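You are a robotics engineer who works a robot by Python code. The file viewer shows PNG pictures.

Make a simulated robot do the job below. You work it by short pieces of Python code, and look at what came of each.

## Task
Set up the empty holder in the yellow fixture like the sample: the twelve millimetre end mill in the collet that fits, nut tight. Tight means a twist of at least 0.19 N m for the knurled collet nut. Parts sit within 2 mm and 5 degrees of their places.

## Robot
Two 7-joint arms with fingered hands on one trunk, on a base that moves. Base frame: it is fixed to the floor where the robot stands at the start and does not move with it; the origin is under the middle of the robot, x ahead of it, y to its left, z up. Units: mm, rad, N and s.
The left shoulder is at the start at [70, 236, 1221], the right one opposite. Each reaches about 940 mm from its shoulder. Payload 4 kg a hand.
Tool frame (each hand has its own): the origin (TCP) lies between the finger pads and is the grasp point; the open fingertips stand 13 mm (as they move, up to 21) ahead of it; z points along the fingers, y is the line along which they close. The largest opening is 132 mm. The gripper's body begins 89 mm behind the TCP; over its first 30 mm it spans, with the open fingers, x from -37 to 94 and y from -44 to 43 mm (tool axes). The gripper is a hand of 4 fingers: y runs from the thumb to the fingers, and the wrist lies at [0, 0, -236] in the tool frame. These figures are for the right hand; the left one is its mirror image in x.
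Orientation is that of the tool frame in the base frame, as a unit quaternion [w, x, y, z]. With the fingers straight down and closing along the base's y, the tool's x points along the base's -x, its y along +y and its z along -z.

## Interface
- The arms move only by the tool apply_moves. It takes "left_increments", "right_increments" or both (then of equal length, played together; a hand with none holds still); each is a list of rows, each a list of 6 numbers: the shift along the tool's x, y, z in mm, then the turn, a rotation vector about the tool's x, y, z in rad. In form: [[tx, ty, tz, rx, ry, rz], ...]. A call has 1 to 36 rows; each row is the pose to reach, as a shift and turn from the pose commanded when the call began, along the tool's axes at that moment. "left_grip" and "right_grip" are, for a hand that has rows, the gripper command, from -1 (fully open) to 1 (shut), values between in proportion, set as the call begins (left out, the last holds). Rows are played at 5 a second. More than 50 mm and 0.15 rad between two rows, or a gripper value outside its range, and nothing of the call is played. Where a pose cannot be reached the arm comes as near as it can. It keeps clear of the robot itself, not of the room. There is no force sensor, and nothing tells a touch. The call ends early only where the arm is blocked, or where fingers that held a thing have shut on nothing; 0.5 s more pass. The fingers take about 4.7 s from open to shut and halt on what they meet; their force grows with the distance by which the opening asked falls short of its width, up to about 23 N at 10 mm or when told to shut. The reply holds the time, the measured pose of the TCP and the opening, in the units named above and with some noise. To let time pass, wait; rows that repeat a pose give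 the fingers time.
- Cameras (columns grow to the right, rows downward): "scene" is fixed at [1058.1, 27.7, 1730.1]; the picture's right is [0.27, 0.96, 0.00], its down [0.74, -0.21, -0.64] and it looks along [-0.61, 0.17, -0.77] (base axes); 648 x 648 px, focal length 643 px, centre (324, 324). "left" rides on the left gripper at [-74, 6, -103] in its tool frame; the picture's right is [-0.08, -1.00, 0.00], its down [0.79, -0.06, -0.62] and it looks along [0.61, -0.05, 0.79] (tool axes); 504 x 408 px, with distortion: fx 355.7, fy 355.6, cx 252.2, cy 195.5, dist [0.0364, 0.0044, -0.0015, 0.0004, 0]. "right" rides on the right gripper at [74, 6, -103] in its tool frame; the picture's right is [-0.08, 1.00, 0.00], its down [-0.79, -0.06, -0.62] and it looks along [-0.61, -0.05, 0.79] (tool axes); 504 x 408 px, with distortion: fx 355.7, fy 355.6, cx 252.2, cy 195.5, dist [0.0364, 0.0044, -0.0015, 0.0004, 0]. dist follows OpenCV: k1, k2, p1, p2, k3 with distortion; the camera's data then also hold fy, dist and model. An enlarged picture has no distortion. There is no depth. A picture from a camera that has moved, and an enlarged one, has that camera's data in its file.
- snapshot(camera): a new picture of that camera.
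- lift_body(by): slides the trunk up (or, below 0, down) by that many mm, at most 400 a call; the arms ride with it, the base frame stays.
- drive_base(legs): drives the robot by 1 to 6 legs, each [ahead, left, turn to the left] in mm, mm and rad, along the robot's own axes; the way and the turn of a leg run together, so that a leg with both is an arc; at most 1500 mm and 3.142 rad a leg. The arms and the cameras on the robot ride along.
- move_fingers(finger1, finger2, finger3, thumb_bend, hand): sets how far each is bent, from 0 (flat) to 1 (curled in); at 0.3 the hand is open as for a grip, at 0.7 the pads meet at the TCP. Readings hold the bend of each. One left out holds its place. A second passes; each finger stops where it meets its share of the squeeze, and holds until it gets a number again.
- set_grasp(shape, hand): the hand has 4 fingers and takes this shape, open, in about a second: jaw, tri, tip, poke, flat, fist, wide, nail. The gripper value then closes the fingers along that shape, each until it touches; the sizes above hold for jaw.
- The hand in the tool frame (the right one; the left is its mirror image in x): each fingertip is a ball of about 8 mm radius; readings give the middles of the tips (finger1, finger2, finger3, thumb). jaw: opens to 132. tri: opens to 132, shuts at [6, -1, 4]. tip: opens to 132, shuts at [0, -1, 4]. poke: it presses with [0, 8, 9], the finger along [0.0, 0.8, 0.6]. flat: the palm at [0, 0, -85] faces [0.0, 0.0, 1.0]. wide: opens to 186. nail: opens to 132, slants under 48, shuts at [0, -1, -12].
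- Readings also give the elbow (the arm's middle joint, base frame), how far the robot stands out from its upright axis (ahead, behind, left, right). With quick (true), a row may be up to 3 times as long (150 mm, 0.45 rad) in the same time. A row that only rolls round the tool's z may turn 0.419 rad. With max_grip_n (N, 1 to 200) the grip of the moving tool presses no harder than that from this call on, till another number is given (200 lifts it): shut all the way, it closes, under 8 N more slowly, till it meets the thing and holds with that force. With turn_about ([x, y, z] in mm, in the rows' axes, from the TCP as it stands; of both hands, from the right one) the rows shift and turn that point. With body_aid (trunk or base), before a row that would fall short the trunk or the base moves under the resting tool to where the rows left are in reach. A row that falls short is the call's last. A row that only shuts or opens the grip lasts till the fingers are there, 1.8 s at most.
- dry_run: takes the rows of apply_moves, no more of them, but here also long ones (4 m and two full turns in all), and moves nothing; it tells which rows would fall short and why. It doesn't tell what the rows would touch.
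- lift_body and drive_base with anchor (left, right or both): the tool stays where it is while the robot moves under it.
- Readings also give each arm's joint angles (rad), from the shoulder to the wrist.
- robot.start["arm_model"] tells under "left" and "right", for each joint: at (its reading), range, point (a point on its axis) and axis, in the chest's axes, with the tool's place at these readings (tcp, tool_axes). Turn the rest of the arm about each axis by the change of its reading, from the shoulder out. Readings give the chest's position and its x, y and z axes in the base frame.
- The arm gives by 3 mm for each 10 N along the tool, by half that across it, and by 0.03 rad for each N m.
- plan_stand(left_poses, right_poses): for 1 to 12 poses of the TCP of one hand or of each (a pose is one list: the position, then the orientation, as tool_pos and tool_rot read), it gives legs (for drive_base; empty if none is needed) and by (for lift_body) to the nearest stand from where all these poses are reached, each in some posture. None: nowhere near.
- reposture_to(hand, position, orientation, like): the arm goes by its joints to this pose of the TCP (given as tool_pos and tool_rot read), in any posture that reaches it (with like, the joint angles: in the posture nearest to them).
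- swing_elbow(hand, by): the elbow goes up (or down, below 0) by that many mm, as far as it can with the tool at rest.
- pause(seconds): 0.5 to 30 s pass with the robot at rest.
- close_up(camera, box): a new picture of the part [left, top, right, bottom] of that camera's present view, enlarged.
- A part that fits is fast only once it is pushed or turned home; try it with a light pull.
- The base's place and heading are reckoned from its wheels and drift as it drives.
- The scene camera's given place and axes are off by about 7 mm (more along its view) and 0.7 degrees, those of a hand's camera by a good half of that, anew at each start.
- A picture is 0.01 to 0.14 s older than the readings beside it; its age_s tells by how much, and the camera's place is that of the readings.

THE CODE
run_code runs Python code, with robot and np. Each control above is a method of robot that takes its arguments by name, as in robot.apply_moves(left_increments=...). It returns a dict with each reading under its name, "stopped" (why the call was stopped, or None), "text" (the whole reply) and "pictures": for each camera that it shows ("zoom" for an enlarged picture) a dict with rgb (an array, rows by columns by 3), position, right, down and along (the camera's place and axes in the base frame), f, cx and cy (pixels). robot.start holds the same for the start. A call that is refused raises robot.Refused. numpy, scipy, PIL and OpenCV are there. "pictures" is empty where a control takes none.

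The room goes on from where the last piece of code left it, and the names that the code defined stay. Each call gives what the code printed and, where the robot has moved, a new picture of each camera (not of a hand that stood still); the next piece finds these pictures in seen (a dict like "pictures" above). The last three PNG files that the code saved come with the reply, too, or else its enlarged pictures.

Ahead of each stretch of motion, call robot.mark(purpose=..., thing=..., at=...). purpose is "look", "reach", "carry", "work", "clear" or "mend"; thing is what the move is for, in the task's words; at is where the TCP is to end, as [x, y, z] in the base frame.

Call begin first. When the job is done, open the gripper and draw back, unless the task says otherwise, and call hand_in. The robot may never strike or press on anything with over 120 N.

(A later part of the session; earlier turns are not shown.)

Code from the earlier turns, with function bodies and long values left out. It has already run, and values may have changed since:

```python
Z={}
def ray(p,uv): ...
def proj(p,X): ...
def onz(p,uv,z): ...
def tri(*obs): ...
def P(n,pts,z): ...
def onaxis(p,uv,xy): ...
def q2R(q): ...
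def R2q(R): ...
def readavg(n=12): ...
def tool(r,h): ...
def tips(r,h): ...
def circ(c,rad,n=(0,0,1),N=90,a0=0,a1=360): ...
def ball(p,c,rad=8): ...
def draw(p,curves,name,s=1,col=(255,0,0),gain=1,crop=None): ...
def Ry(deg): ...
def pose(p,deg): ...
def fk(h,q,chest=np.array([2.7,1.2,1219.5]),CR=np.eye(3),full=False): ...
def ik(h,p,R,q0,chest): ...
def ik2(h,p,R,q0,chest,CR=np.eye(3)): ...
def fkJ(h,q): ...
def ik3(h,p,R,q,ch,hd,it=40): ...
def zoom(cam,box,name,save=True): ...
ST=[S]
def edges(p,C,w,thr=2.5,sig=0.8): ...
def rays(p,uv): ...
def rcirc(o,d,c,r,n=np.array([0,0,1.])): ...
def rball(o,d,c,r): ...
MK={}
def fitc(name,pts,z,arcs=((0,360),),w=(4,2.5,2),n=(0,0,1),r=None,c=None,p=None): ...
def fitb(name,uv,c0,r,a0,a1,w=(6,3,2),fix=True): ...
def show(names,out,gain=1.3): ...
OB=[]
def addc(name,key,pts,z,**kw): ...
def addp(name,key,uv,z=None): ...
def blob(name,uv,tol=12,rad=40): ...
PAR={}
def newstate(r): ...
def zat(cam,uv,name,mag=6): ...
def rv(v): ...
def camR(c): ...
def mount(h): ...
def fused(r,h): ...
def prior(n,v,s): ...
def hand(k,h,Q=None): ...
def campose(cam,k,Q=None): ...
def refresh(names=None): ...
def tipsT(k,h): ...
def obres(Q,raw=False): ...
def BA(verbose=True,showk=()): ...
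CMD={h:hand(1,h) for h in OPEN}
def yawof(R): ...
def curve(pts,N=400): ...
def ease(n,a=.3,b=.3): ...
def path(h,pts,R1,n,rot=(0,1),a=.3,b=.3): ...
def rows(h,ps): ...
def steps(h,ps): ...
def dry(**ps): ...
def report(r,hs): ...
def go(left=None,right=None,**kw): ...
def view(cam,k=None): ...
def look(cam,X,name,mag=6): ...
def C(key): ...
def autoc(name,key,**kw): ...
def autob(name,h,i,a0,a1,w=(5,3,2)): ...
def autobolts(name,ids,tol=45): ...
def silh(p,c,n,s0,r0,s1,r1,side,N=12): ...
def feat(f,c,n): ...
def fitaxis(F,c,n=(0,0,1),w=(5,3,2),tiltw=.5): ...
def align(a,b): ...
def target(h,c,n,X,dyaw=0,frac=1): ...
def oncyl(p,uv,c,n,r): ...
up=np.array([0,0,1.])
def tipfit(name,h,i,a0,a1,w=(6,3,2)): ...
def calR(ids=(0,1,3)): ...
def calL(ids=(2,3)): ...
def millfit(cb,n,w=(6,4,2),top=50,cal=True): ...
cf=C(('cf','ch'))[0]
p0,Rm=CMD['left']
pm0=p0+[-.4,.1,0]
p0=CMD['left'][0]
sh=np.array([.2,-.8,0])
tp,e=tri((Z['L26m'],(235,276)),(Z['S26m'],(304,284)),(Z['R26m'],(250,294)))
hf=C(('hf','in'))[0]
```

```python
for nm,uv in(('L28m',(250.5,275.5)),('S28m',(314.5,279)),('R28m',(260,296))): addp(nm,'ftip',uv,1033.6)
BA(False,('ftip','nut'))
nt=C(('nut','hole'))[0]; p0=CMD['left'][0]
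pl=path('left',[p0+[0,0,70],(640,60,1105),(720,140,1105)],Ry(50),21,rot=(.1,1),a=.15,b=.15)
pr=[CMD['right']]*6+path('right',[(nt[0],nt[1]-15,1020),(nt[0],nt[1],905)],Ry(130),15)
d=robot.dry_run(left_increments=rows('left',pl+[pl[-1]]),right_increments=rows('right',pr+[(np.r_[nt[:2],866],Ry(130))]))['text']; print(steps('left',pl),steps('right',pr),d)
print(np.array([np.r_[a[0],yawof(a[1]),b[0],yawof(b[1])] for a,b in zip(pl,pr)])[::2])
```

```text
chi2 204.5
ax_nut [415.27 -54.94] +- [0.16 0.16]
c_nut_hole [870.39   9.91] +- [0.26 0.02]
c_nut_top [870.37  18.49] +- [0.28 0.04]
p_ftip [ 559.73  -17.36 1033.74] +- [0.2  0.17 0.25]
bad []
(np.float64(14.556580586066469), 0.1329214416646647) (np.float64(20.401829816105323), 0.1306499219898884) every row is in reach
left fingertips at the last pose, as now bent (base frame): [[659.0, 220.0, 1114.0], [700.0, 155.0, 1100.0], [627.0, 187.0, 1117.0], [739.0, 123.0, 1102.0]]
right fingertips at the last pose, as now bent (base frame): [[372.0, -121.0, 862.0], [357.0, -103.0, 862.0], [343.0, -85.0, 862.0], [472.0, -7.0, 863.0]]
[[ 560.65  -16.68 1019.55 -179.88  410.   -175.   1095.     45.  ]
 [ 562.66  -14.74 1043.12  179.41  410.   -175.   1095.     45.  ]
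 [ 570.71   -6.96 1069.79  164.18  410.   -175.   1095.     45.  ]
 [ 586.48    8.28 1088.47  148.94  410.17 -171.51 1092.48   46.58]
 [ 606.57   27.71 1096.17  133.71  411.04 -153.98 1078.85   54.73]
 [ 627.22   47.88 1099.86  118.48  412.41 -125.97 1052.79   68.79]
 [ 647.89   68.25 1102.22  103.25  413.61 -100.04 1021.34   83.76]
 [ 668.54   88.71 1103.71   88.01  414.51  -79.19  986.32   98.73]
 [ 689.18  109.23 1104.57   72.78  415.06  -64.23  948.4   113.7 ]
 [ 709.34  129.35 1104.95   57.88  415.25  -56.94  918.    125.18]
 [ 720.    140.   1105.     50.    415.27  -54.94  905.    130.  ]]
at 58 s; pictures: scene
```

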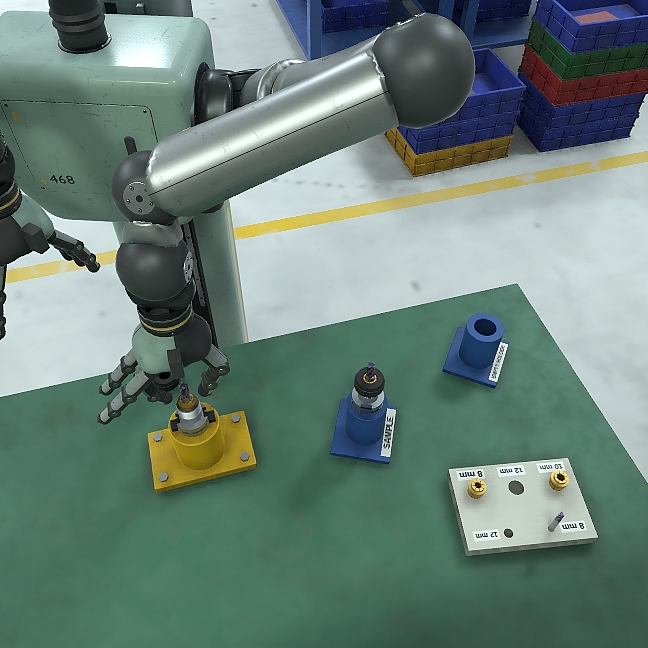

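```python
robot.mark(purpose='reach',thing='collet nut',at=[415.3,-54.9,866])
r=robot.set_grasp(shape='tip',hand='right')
r=go(pl,pr,left_grip=-1,right_grip=0.08,max_grip_n=12); k=len(ST)-1
look('right',nt,'R29n',2); look('scene',nt+[0,0,20],'S29n'); look('left',(560,-18,930),'L29f',2.5)
autoc('R29n',('nut','hole'),w=(10,4,2)); show(['R29n','S29n','L29f'],'o1')
```

```text
state 29 t 63.3 stopped None ["left joints allow a turn about the tool's z of: [1.92, -4.189]", "right joints allow a turn about the tool's z of: [3.316, -1.92]"]
left at [ 720.01  139.78 1106.18] yaw 50.09 z [   3.78    0.02 -999.99] | err [ 0.01 -0.22  1.18] mrad [ 0.01 -3.78  1.62] 
  open 131.8 [0.01, 0.3, 0.01, 0.28] [[-22.7, 103.0, -13.4], [0.1, 73.4, 5.3], [23.1, 101.6, -11.5], [0.4, -76.5, 3.7]] 
  q [-0.469, 2.433, 0.532, 1.798, -1.244, 0.686, -1.155] chest [130.3, -34.2, 1221.6]
right at [414.08 -55.54 905.35] yaw 130.23 z [  -3.65   -0.33 -999.99] | err [-1.19 -0.6   0.35] mrad [-0.32  3.65  4.08] 
  open 61.2 [0.01, 0.52, 0.01, 0.51] [[23.1, 102.8, -11.7], [0.4, 37.7, 5.2], [-23.6, 102.6, -12.2], [0.1, -40.7, 4.3]] 
  q [2.152, -0.199, -1.965, 2.162, -0.845, 0.213, -0.279] chest [130.3, -34.2, 1221.6]
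numpy/_core/fromnumeric.py:3860: RuntimeWarning: Mean of empty slice.
  return _methods._mean(a, axis=axis, dtype=dtype,
numpy/_core/_methods.py:144: RuntimeWarning: invalid value encountered in scalar divide
  ret = ret.dtype.type(ret / rcount)
numpy/_core/_methods.py:222: RuntimeWarning: Degrees of freedom <= 0 for slice
  ret = _var(a, axis=axis, dtype=dtype, out=out, ddof=ddof,
numpy/_core/_methods.py:180: RuntimeWarning: invalid value encountered in divide
  arrmean = um.true_divide(arrmean, div, out=arrmean,
numpy/_core/_methods.py:214: RuntimeWarning: invalid value encountered in scalar divide
  ret = ret.dtype.type(ret / rcount)
R29n c [415.27 -54.94] z 870.4 r 9.91 n 0 / 0 rms nan
at 63 s; pictures: scene, right, left, o1.png
```

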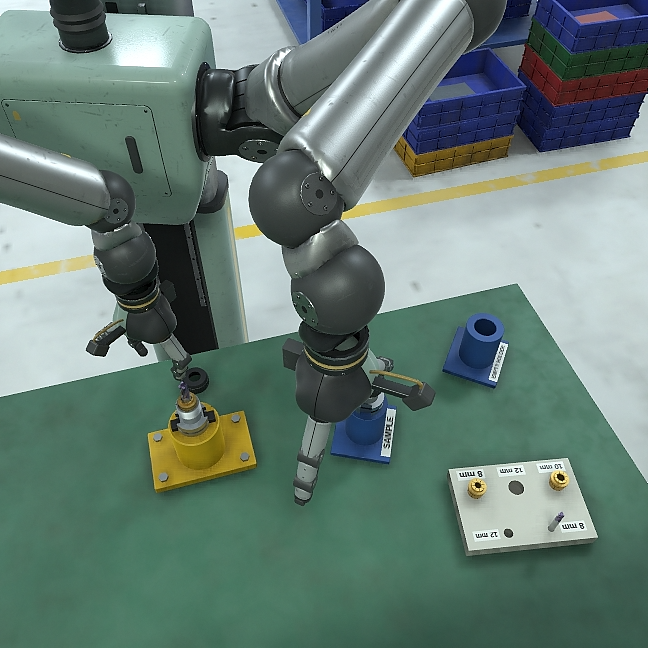

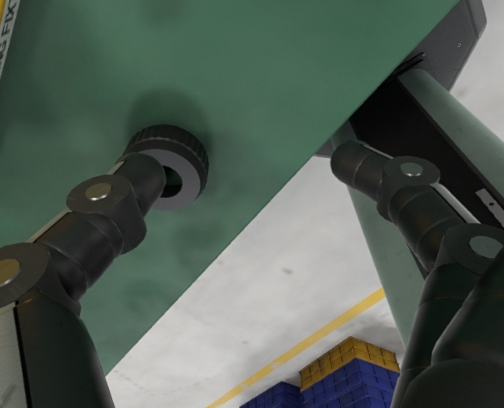

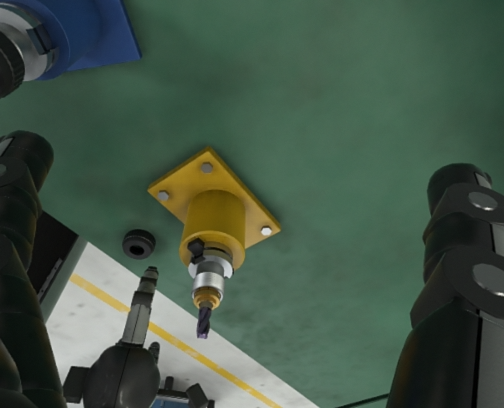

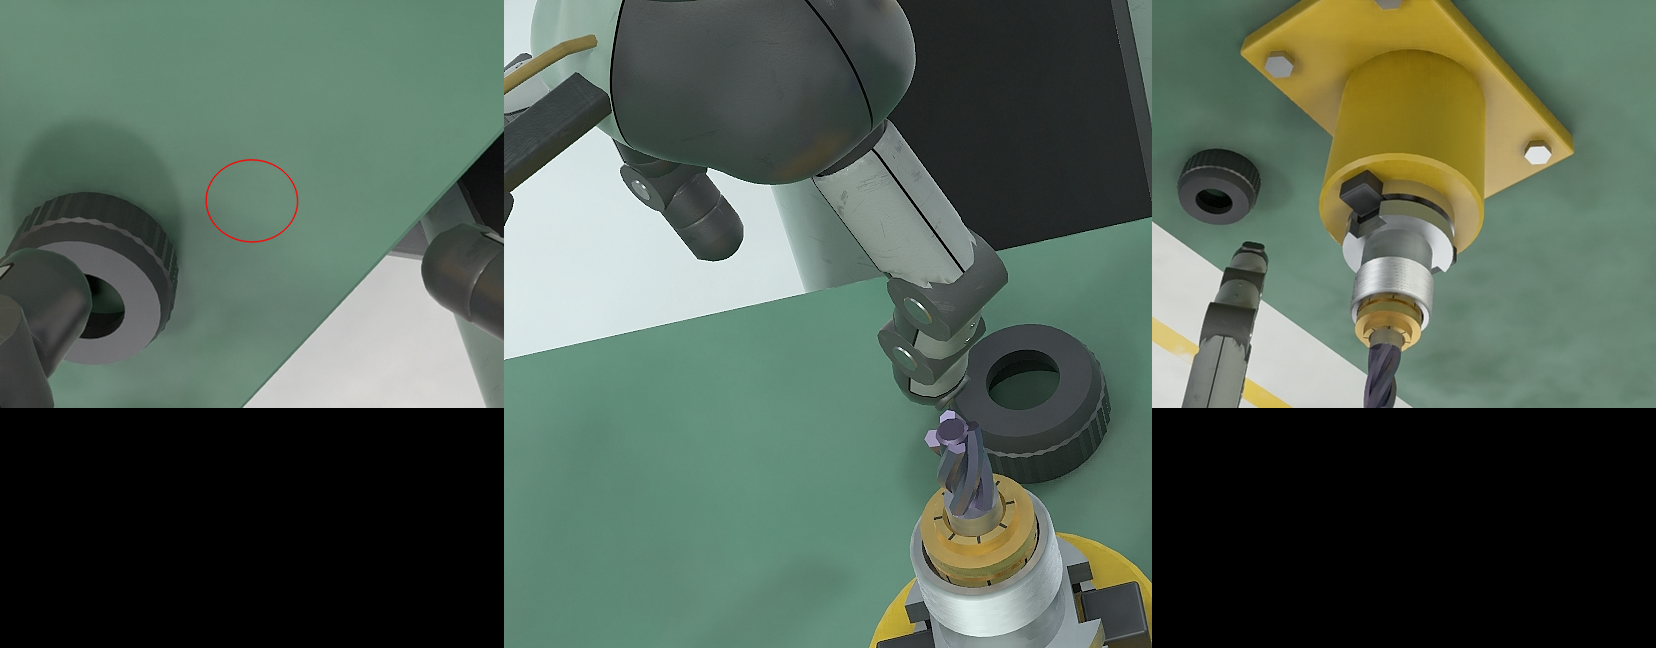

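```python
OB[:]=[o for o in OB if o[0]!='R29n']; MK.pop('R29n')
c,_=addc('S29n',('nut2','hole'),[(483,382),(517,350),(556,378),(520,410)],870.4,w=(2,1.5))
look('left',c,'L29n',6); look('left',(560,-18,890),'L29f',2.8); autobolts('L29f',(1,2,3),22); autoc('L29n',('nut2','hole'),w=(8,4,2))
addc('R29n',('nut2','top'),[(20,252),(75,241),(135,266),(161,320),(145,350),(100,364)],870.4,arcs=((130,330),),w=(3,2))
zoom('right',[90,100,400,351],'R29t',False); refresh(['R29t']); autob('R29t','right',1,150,260); autob('R29t','right',3,-90,-30,(3,2))
BA(False,('nut2','h_29')); show(['R29n','S29n','L29n'],'o1'); show(['R29t','L29f'],'o2')
p,R=hand(29,'right'); print(p,p-CMD['right'][0],R.T@(C(('nut2','hole'))[0]-p))
```

```text
S29n c [432.    -8.31] z 870.4 r 9.94 n 71 / 71 rms 0.06
L29f [103.25 120.76] [104.54 119.1 ] 502
L29f [225.59  42.82] [226.36  41.06] 642
L29f [393.34 219.41] [393.93 217.89] 381
L29n c [433.54  -6.57] z 870.4 r 9.05 n 15 / 19 rms 0.22
R29n c [432.03  -8.37] z 870.4 r 18.38 n 39 / 40 rms 0.06
R29t ball [0.47 0.36 7.96] 30 rms 0.09
R29t ball [0.03 0.33 9.19] 29 rms 0.04
chi2 326.6
h_29_left [-0.02  0.05  0.2  -0.31  1.27  0.73] +- [0.34 0.35 0.38 1.02 0.96 0.97]
h_29_right [-0.7  -0.16  0.   -0.08  0.14  0.22] +- [0.35 0.45 0.45 1.2  1.2  1.2 ]
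ax_nut2 [431.14  -8.29] +- [0.34 0.17]
c_nut2_hole [869.1    9.54] +- [0.51 0.04]
c_nut2_top [869.98  18.4 ] +- [0.81 0.12]
bad [('S29n', ('nut2', 'hole'), 48.0), ('L29n', ('nut2', 'hole'), 61.6)]
[413.38 -55.7  905.35] [-1.89 -0.76  0.35] [-24.63 -44.3   36.16]
at 63 s; pictures: o1.png, o2.png
```

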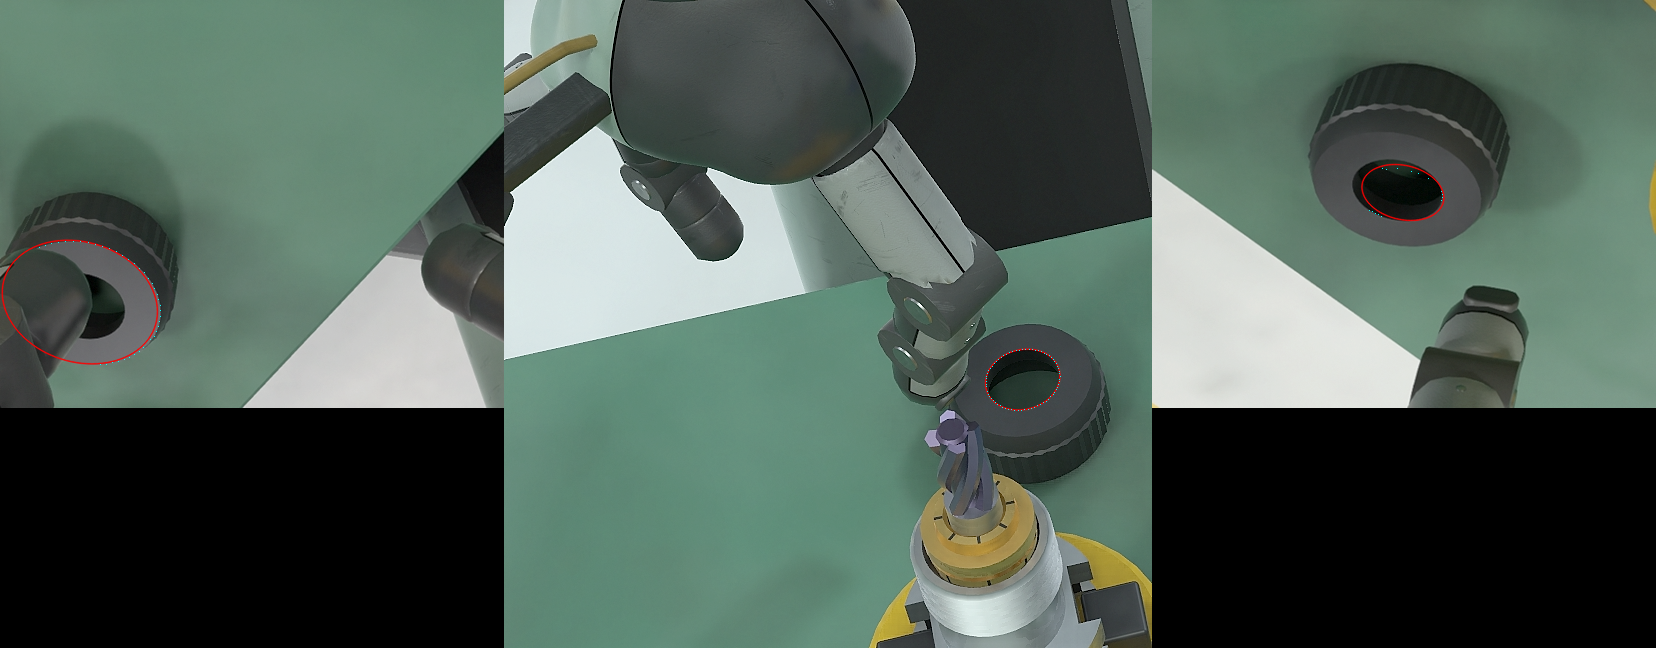

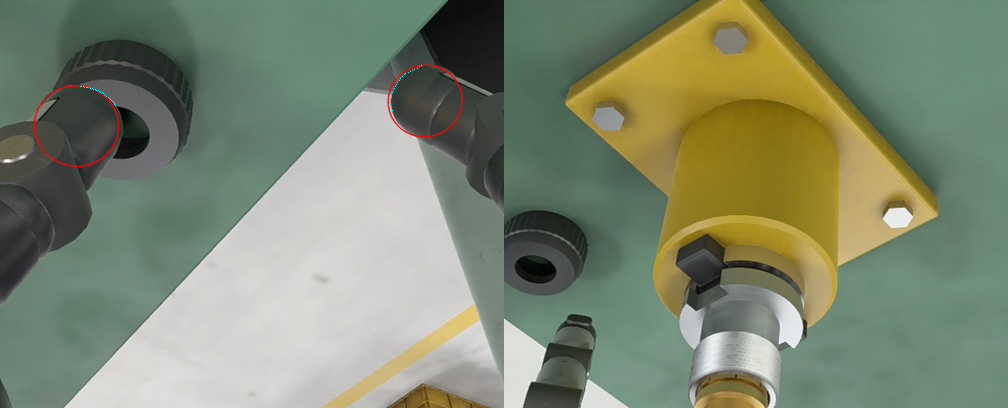

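```python
addc('L29n',('nut2','hole'),[(201,184),(240,160),(293,196),(252,220),(214,208),(280,173)],870.4,w=(2,1.5)); BA(False,('nut2',))
nt=C(('nut2','hole'))[0]; p,R=hand(29,'right'); er=p-CMD['right'][0]; R1=rv([0,-.0036,0])@Ry(130)
pg=np.r_[nt[:2],nt[2]-8.6]-Ry(130)@[0,-.7,4.3]-er; print(pg)
robot.mark(purpose='reach',thing='collet nut',at=[float(v) for v in pg])
r=go(right=path('right',[pg+[0,0,40],pg+[0,0,23]],R1,5)); k=len(ST)-1
look('right',nt,'R30n',2); look('scene',nt+[0,0,20],'S30n'); show(['R30n','S30n'],'o1')
c,_=autoc('R30n',('nut2','hole'),w=(10,4,2)); addc('R30n',('nut2','top'),None,c[2],c=c,r=18.45,w=(3,2)); BA(False,('nut2',))
p,R=hand(k,'right'); print(p,p-CMD['right'][0],R.T@(C(('nut2','hole'))[0]-p))
```

```text
L29n c [433.01  -5.36] z 870.4 r 9.91 n 72 / 72 rms 0.05
chi2 256.2
ax_nut2 [429.67  -8.24] +- [0.34 0.17]
c_nut2_hole [866.87   9.99] +- [0.5  0.04]
c_nut2_top [869.44  18.4 ] +- [0.81 0.12]
bad [('L29f', 'bolt1', 5.4)]
[432.15  -7.67 862.22]
state 30 t 64.9 stopped None ["right joints allow a turn about the tool's z of: [3.316, -0.349]"]
right at [431.15  -8.34 887.15] yaw 130.09 z [  -5.57   -0.86 -999.98] | err [-1.   -0.67  1.93] mrad [-0.86  9.17  1.51] 
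  open 61.2 [0.01, 0.52, 0.01, 0.51] [[23.1, 102.8, -11.7], [0.4, 37.7, 5.2], [-23.6, 102.6, -12.2], [0.1, -40.7, 4.3]] 
  q [2.086, -0.328, -1.957, 1.993, -0.876, 0.234, -0.297] chest [130.5, -35.4, 1222.3]
R30n c [429.67  -8.24] z 866.9 r 9.99 n 0 / 0 rms nan
R30n c [428.92  -7.77] z 866.9 r 18.45 n 2 / 2 rms 0.00
chi2 258.4
ax_nut2 [429.51  -8.29] +- [0.29 0.17]
c_nut2_hole [866.67   9.99] +- [0.46 0.04]
c_nut2_top [869.03  18.39] +- [0.73 0.12]
bad []
[431.36  -7.93 887.34] [-0.79 -0.26  2.12] [-0.85  1.55 20.67]
at 65 s; pictures: scene, right, o1.png
```

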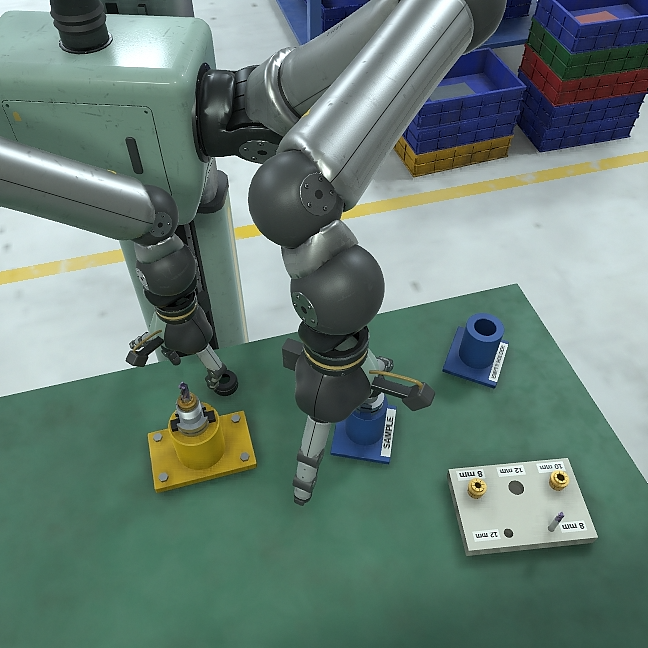

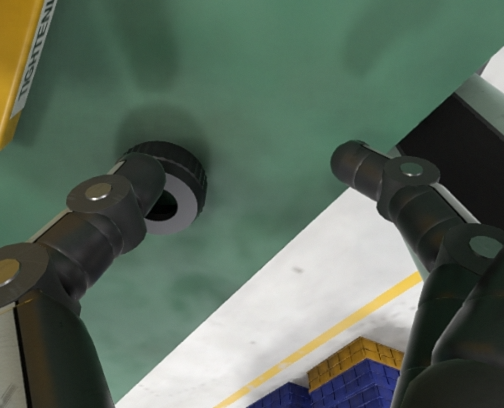

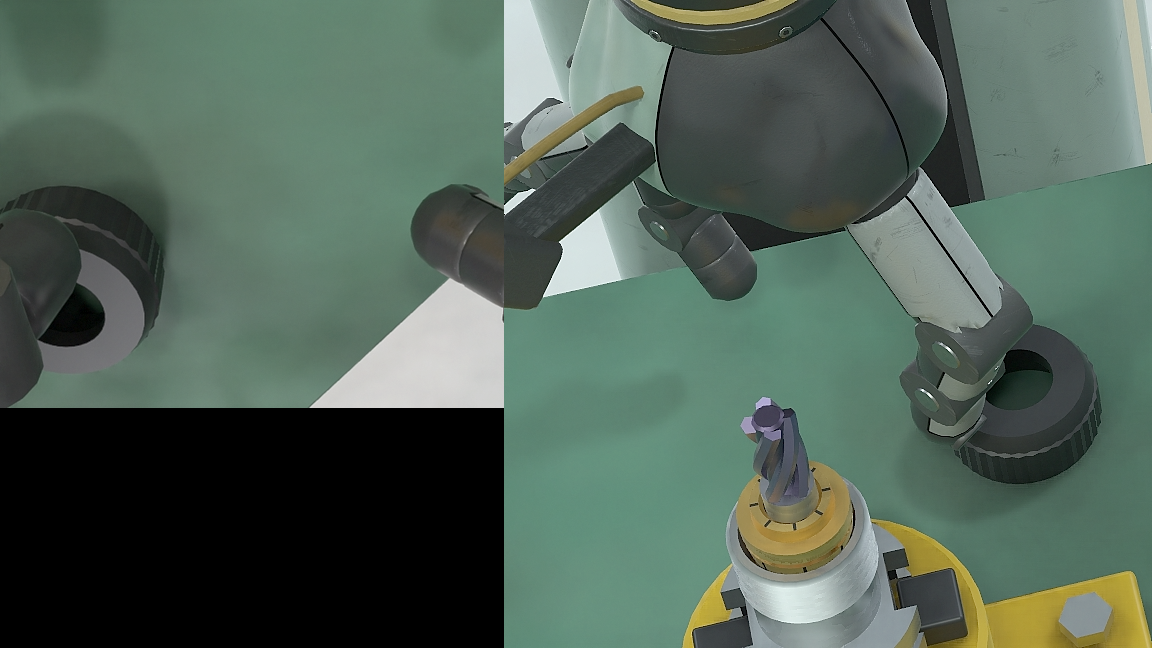

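```python
OB[:]=[o for o in OB if not(o[1]=='circ' and o[2][0]=='nut2')]
for n_ in[n_ for n_ in PAR if 'nut2' in n_]: PAR.pop(n_)
print([Z[q]['age_s'] for q in('S29n','R29n','L29n')]); BA(False)
c=onz(Z['S30n'],(513,380),870.4); look('scene',c,'S30n'); look('left',c,'L30n'); look('right',c,'R30n',2.5); look('left',(560,-18,890),'L30f',2.8); autobolts('L30f',(1,2,3),22)
c,_=addc('S30n',('nut3','hole'),None,870.4,c=c,r=9.92,arcs=((-20,170),),w=(3,2))
addc('L30n',('nut3','hole'),None,870.4,c=c,r=9.92,w=(4,2)); addc('R30n',('nut3','top'),None,870.4,c=c,r=18.45,arcs=((130,270),),w=(8,4,2))
print([Z[q]['age_s'] for q in('S30n','R30n','L30n')]); show(['R30n','S30n','L30n'],'o1')
for y in(130,100):
    pl=path('right',[np.r_[c[:2],890]],Ry(y),5); dry(right=pl+[(np.r_[c[:2],865],Ry(y))])
print(ik3('right',np.r_[c[:2],865],Ry(130),np.array(ST[-1]['right_joint angles']),np.array([130.3,-35,1222]),-0.332))
```

```text
[0.086, 0.086, 0.068]
chi2 209.3
bad []
L30f [103.3  120.49] [107.49 120.16] 510
L30f [225.62  42.45] [229.46  42.09] 638
L30f [393.59 219.53] [397.27 219.2 ] 379
S30n c [448.67  37.13] z 870.4 r 9.97 n 38 / 38 rms 0.05
L30n c [450.18  36.24] z 870.4 r 9.87 n 72 / 72 rms 0.05
R30n c [449.47  38.23] z 870.4 r 18.67 n 28 / 28 rms 0.03
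[0.098, 0.098, 0.08]
{'right': (np.float64(25.0), 0.0009511228533685593)}
every row is in reach
right fingertips at the last pose, as now bent (base frame): [[383.0, -47.0, 878.0], [418.0, 12.0, 861.0], [354.0, -12.0, 878.0], [479.0, 63.0, 862.0]]
{'right': (np.float64(25.0), 0.13833840615673318)}
every row is in reach
right fingertips at the last pose, as now bent (base frame): [[350.0, -4.0, 878.0], [410.0, 30.0, 861.0], [342.0, 41.0, 878.0], [488.0, 44.0, 862.0]]
(array([ 1.78, -0.39, -1.84,  1.75, -1.19,  0.13, -0.46]), np.float64(5.194645714949354e-12), np.float64(0.010426211597532153), array([ 456.94, -228.85, 1277.54]))
at 65 s; pictures: scene, o1.png
```

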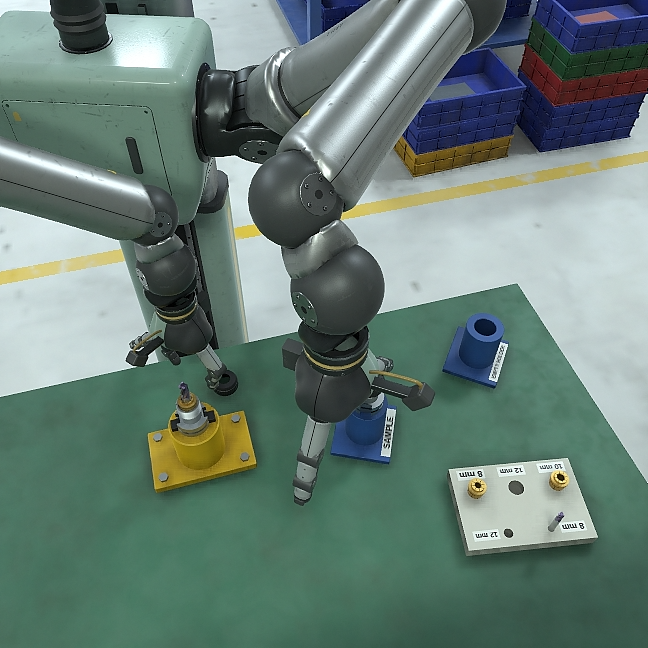

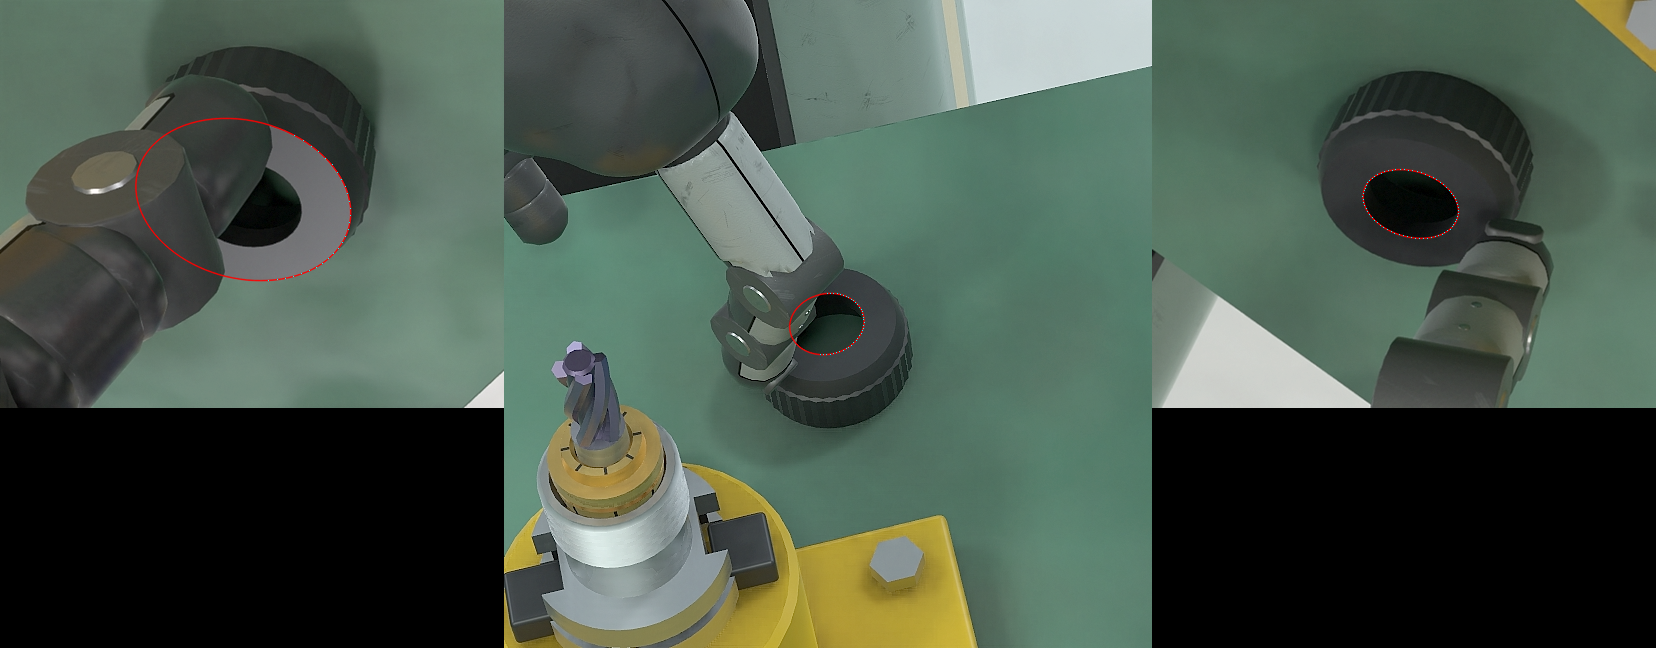

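```python
prior('c_nut3_hole',[870.4,9.92],[.25,.1]); prior('c_nut3_top',[870.4,18.48],[.25,.1]); BA(False,('nut3',))
nt=C(('nut3','hole'))[0]; p,R=hand(30,'right'); er=p-CMD['right'][0]; R1=rv([0,-.007,0])@Ry(112)
pg=np.r_[nt[:2],nt[2]-8.6]-Ry(112)@[0,-.7,4.3]-er; print(pg,er)
robot.mark(purpose='reach',thing='collet nut',at=[float(v) for v in pg]); p0=CMD['right'][0]
r=go(right=path('right',[p0+[2,5,10],pg+[0,0,36],pg+[0,0,21]],R1,5)); k=len(ST)-1
look('right',nt,'R31n',2); look('scene',nt+[0,0,20],'S31n'); look('left',nt,'L31n',5)
c,_=fitc('R31n',None,nt[2],c=nt,r=9.92,w=(14,6,2))[1:]; show(['R31n','S31n','L31n'],'o1')
```

```text
chi2 219.6
ax_nut3 [448.87  37.19] +- [0.24 0.16]
c_nut3_hole [870.48   9.9 ] +- [0.22 0.05]
c_nut3_top [870.44  18.49] +- [0.24 0.09]
bad []
[449.51  37.79 864.38] [-1.3  -0.86  1.8 ]
state 31 t 66.8 stopped None ["right joints allow a turn about the tool's z of: [3.142, -0.349]"]
right at [447.87  37.17 885.46] yaw 112.09 z [   3.46   -0.95 -999.99] | err [-1.65 -0.62  0.08] mrad [-0.95  3.54  1.54] 
  open 61.2 [0.01, 0.52, 0.01, 0.51] [[23.1, 102.8, -11.7], [0.4, 37.7, 5.2], [-23.6, 102.6, -12.2], [0.1, -40.7, 4.3]] 
  q [1.857, -0.382, -1.812, 1.791, -1.176, 0.176, -0.11] chest [130.5, -34.9, 1222.3]
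R31n c [448.4   36.65] z 870.5 r 9.88 n 72 / 72 rms 0.05
at 67 s; pictures: scene, right, o1.png
```

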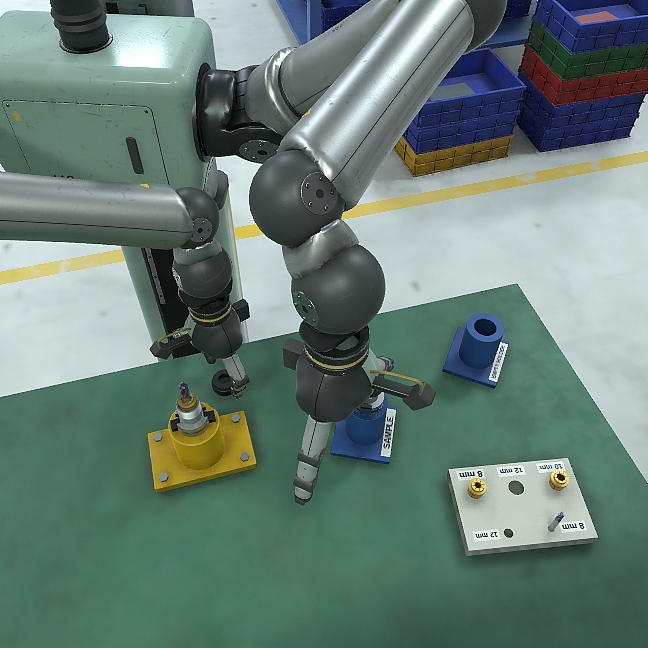

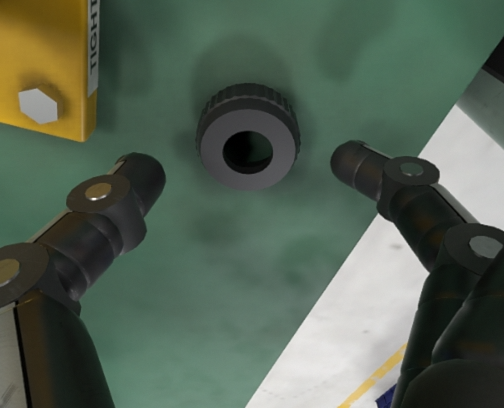

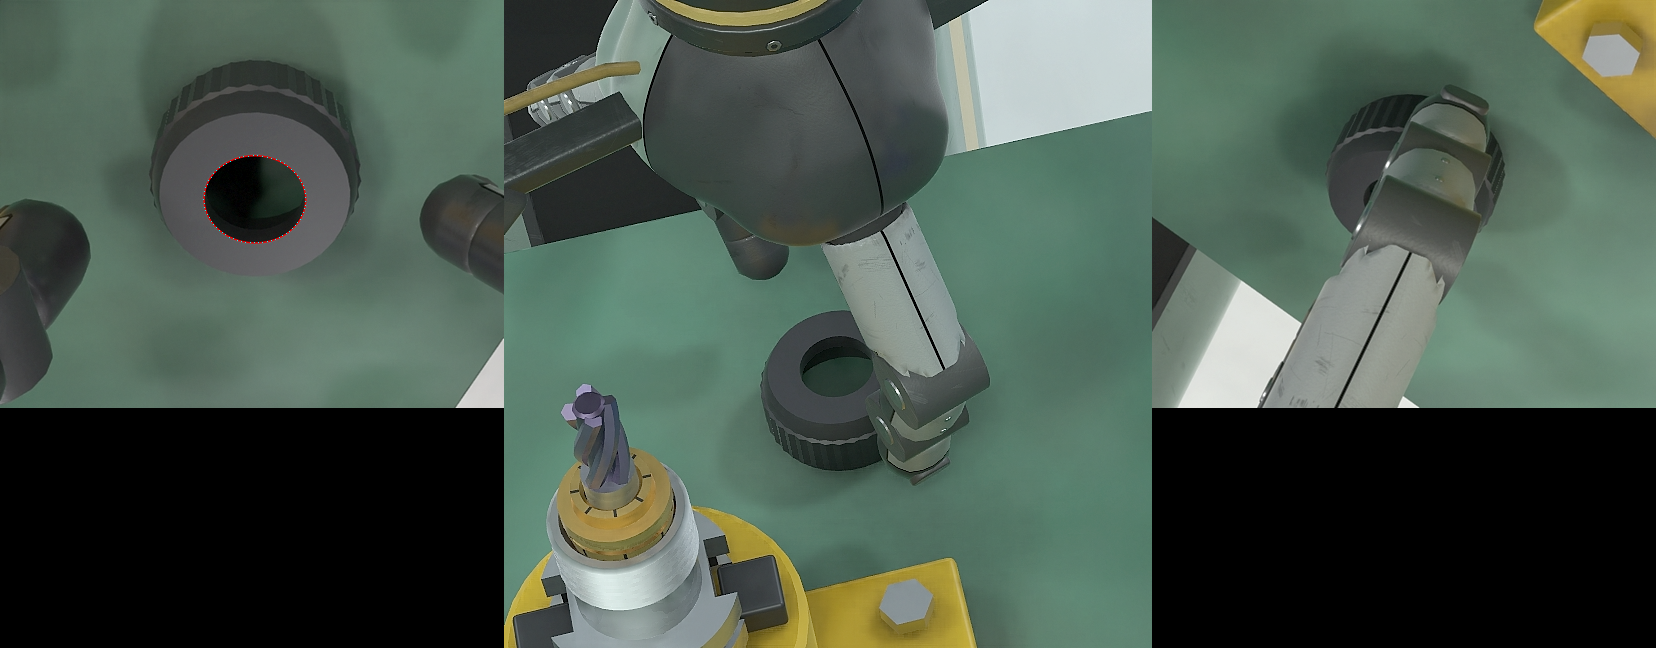

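```python
addc('R31n',('nut3','hole'),None,nt[2],c=c,r=9.9,w=(2,)); addc('R31n',('nut3','top'),None,nt[2],c=c,r=18.45,w=(2,)); look('right',PAR['p_bolt1'],'R31b',3); addp('R31b','bolt1',blob('R31b',proj(Z['R31b'],PAR['p_bolt1'])[0],20,90))
BA(False,('nut3',)); nt=C(('nut3','hole'))[0]
print([oncyl(Z['R31n'],q,nt,up,21.2) for q in[(255,88),(255,61)]],[oncyl(Z['S31n'],q,nt,up,21.2) for q in[(335,441),(338,470)]])
print('thumb nail',tri((Z['S31n'],(429,473)),(Z['L31n'],(316,94))))
p,R=hand(31,'right'); print(p,p-CMD['right'][0],R.T@(nt-p),tipfit('R31n','right',1,150,260),tipfit('R31n','right',3,-80,20))
```

```text
R31n c [448.4   36.65] z 870.5 r 9.88 n 72 / 72 rms 0.04
R31n c [448.42  36.64] z 870.5 r 18.47 n 72 / 72 rms 0.05
R31b [115.11 205.48] [115.55 201.41] 8252
chi2 224.8
ax_nut3 [448.69  37.16] +- [0.18 0.15]
c_nut3_hole [870.4   9.9] +- [0.17 0.04]
c_nut3_top [870.41  18.46] +- [0.18 0.06]
bad []
[(-72.78, -4.35), (-72.42, -17.39)] [(-9.41, -4.32), (-11.53, -18.38)]
thumb nail (array([493.33,  55.66, 876.28]), [0.44, 0.44])
R31n ball [0.41 0.35 7.96] 30 rms 0.08
R31n ball [0.16 0.37 9.18] 30 rms 0.08
[448.13  37.68 885.32] [-1.38 -0.11 -0.06] [ 0.66 -0.28 14.92] [37.99  4.49] [-40.39   3.58]
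at 67 s; pictures: 283_zoom.png
```

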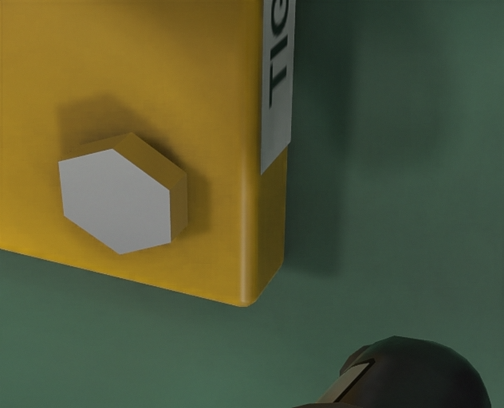

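```python
r=go(right=path('right',[CMD['right'][0]+R@[.66,.2,19.7]],None,4,b=.5),right_grip=0.24); k=len(ST)-1
look('right',nt,'R32n',1.8); c,_=autoc('R32n',('nut3','hole'),w=(14,6,2)); addc('R32n',('nut3','top'),None,nt[2],c=c,r=18.45,w=(3,2)); look('right',PAR['p_bolt1'],'R32b',3); addp('R32b','bolt1',blob('R32b',proj(Z['R32b'],PAR['p_bolt1'])[0],20,90)); BA(False)
p,R=hand(k,'right'); t_=R.T@(C(('nut3','hole'))[0]-p); print('nut top in tool',t_)
if abs(t_[0])<1.2 and abs(t_[1]+.5)<1.5 and -6<t_[2]<-2.8:
    r=go(right=[CMD['right']],right_grip=1,max_grip_n=12)
    look('right',nt,'R33n',1.8); look('scene',nt+[0,0,10],'S33n'); show(['R33n','S33n'],'o1')
```

```text
state 32 t 68.2 stopped None ["right joints allow a turn about the tool's z of: [3.142, -0.175]"]
right at [447.8   36.77 866.76] yaw 112.19 z [   4.94    0.27 -999.99] | err [-1.85 -0.31  1.08] mrad [0.25 2.06 3.27] 
  open 48.6 [0.02, 0.55, 0.02, 0.56] [[22.4, 101.7, -11.0], [0.2, 32.7, 5.6], [-22.9, 100.7, -10.2], [0.0, -34.3, 4.4]] 
  q [1.824, -0.394, -1.852, 1.778, -1.154, 0.143, -0.119] chest [130.5, -34.9, 1222.3]
R32n c [448.49  37.21] z 870.4 r 9.89 n 72 / 72 rms 0.05
R32n c [448.48  37.21] z 870.4 r 18.51 n 72 / 72 rms 0.05
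R32b [ 32.63 206.25] [ 42.84 209.42] 7873
chi2 239.2
bad []
nut top in tool [-0.48 -0.87 -3.18]
state 33 t 69.7 stopped None ["right joints allow a turn about the tool's z of: [3.142, -0.175]"]
right at [447.91  36.62 866.61] yaw 112.18 z [   5.02    0.26 -999.99] | err [-1.74 -0.46  0.93] mrad [0.24 1.98 3.12] 
  open 38.1 [0.16, 0.6, 0.16, 0.58] [[23.5, 87.8, -0.7], [-0.5, 26.4, 5.9], [-23.3, 87.9, -1.2], [0.8, -28.2, 2.9]] 
  q [1.822, -0.394, -1.854, 1.778, -1.154, 0.143, -0.119] chest [130.5, -34.9, 1222.2]
at 70 s; pictures: scene, right, o1.png
```

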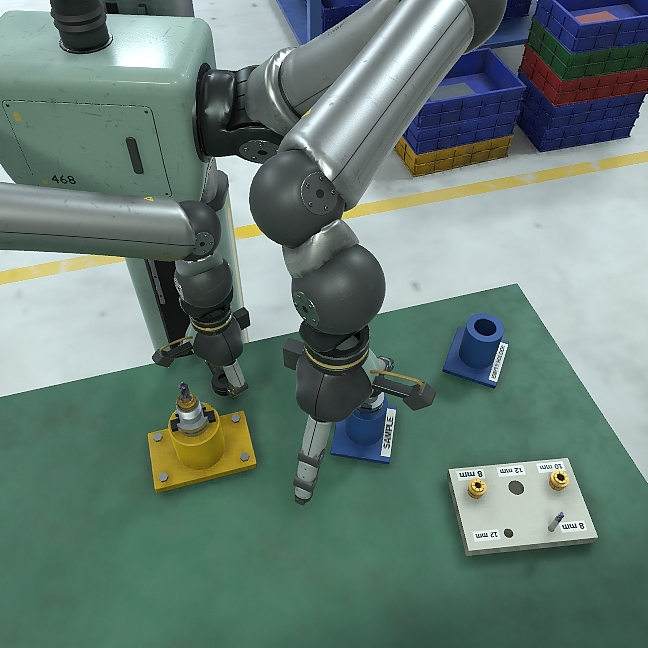

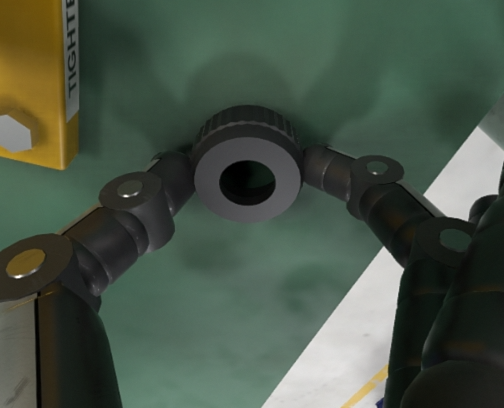

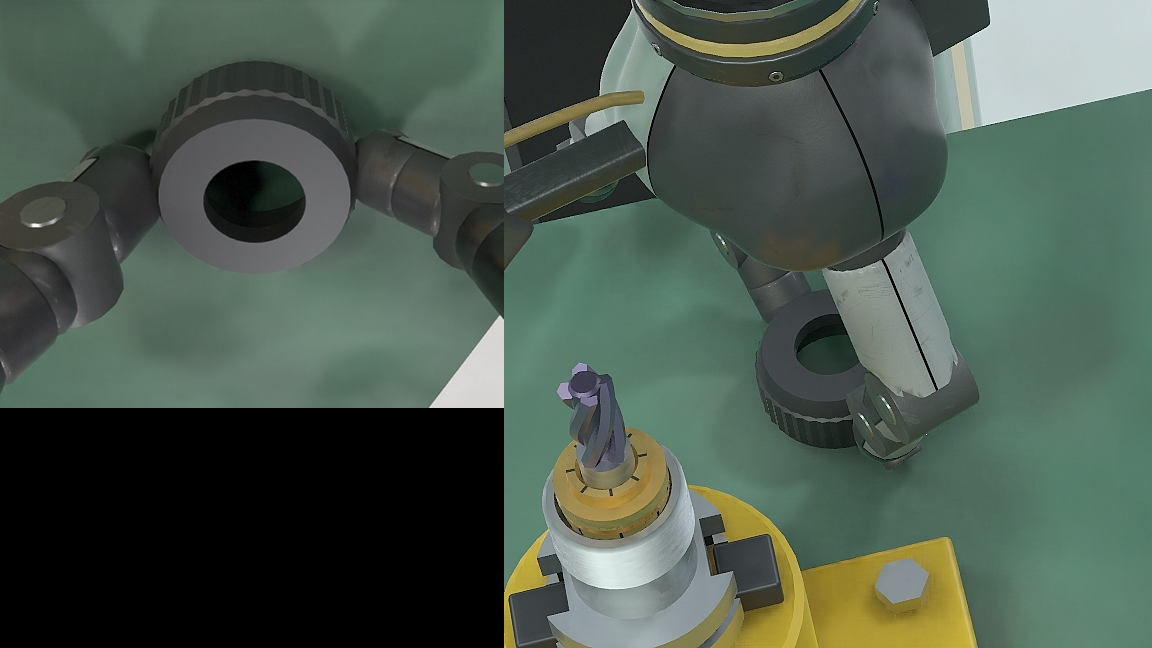

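```python
c,n=fitaxis([('R33n','c',0,9.9,0,360),('R33n','c',0,18.47,0,360),('S33n','c',0,9.9,180,360)],nt,w=(5,3,2))
hf=C(('hf','in'))[0]; ft=PAR['p_ftip']; p0=CMD['right'][0]
R2=Ry(243); p2=np.r_[hf[:2],1066]-R2@[-.5,-.9,-3.4]+[1,.4,-1]
pl=path('right',[p0+[0,0,150],(462,30,1092),(545,-10,1095),p2],R2,26,rot=(.2,1),a=.15,b=.15)
def clear_(ps):
    pts=np.array([[0,0,17],[20,0,17],[-20,0,17],[0,20,17],[0,-20,17],[0,-38,13],[0,36,13],[23,90,11],[-23,90,11],[23,65,-25],[-23,65,-25],[94,6,-88],[0,-70,-35]],float); m=1e9
    for p,R in ps:
        W=p+pts@R.T; m=min(m,np.min(np.hypot(np.linalg.norm(W[:,:2]-ft[:2],axis=1),np.maximum(0,W[:,2]-ft[2]))))
    return m
print(steps('right',pl),clear_(pl[:-3]),clear_(pl))
print(robot.dry_run(right_increments=rows('right',pl+[(p2-[0,0,30],R2),(p2-[0,0,62],R2)]))['text'])
```

```text
axis at [448.21  36.9  870.53] tilt deg [ 0.13 -0.41] med res 0.05 inl 0.99
(np.float64(14.362182648383587), 0.12159509688331599) 30.680938859126098 11.198421062289341
every row is in reach
right fingertips at the last pose, as now bent (base frame): [[650.0, -37.0, 1002.0], [584.0, -30.0, 996.0], [629.0, -78.0, 1002.0], [536.0, -5.0, 998.0]]
at 70 s; pictures: scene
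```

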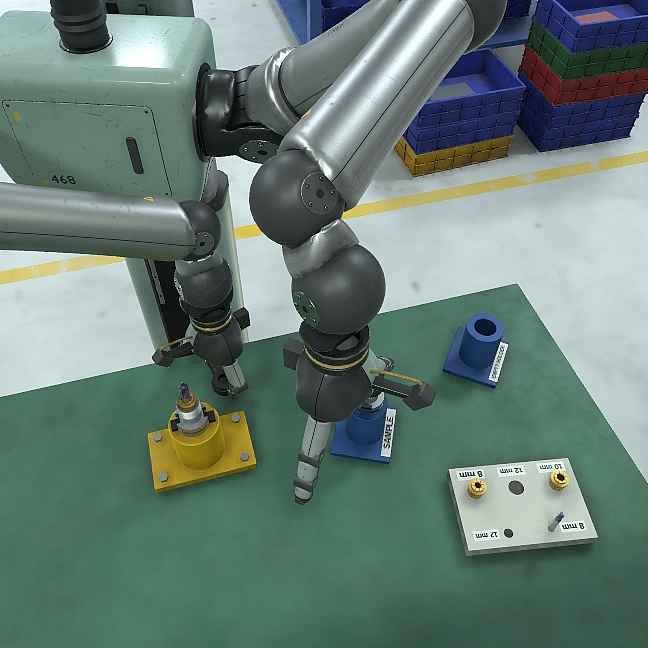

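```python
pl=path('right',[p0+[0,0,150],(462,30,1092),(545,-10,1095),p2],R2,23,rot=(.2,1),a=.15,b=.15); print(steps('right',pl))
robot.mark(purpose='carry',thing='collet nut',at=[560,-18,1004])
r=go(right=pl); k=len(ST)-1
def calL2():
    k=len(ST)-1; a='L%df'%k; look('left',(560,-18,890),a,2.8); autobolts(a,(1,2,3),22); return a
calL2(); look('right',np.r_[hf[:2],1055],'R34n',1.8); look('scene',np.r_[hf[:2],1030],'S34n'); look('left',np.r_[hf[:2],1025],'L34n',3.5); zoom('right',[110,0,390,227],'R34f',False); refresh(['R34f'])
show(['R34n','S34n','L34n'],'o1'); show(['R34f'],'o2')
```

```text
(np.float64(16.235558323175827), 0.13745573510067532)
state 34 t 74.8 stopped None ["right joints allow a turn about the tool's z of: [5.76, -0.349]"]
right at [ 560.74  -17.95 1062.47] yaw -117.06 z [  -3.91   -2.35 -999.99] | err [-1.39 -0.58  0.87] mrad [-2.35  3.91 -1.11] 
  open 38.1 [0.27, 0.6, 0.26, 0.58] [[23.6, 77.5, 3.2], [-0.5, 26.4, 5.9], [-22.9, 78.1, 3.1], [0.8, -28.2, 2.9]] 
  q [2.389, -0.244, -1.941, 1.595, -0.929, 0.773, -2.625] chest [130.4, -34.0, 1220.6]
L34f [103.95 120.26] [104.51 120.73] 500
L34f [226.28  42.45] [226.3   42.89] 628
L34f [393.54 219.26] [393.67 219.59] 377
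at 75 s; pictures: scene, right, o1.png, o2.png
```

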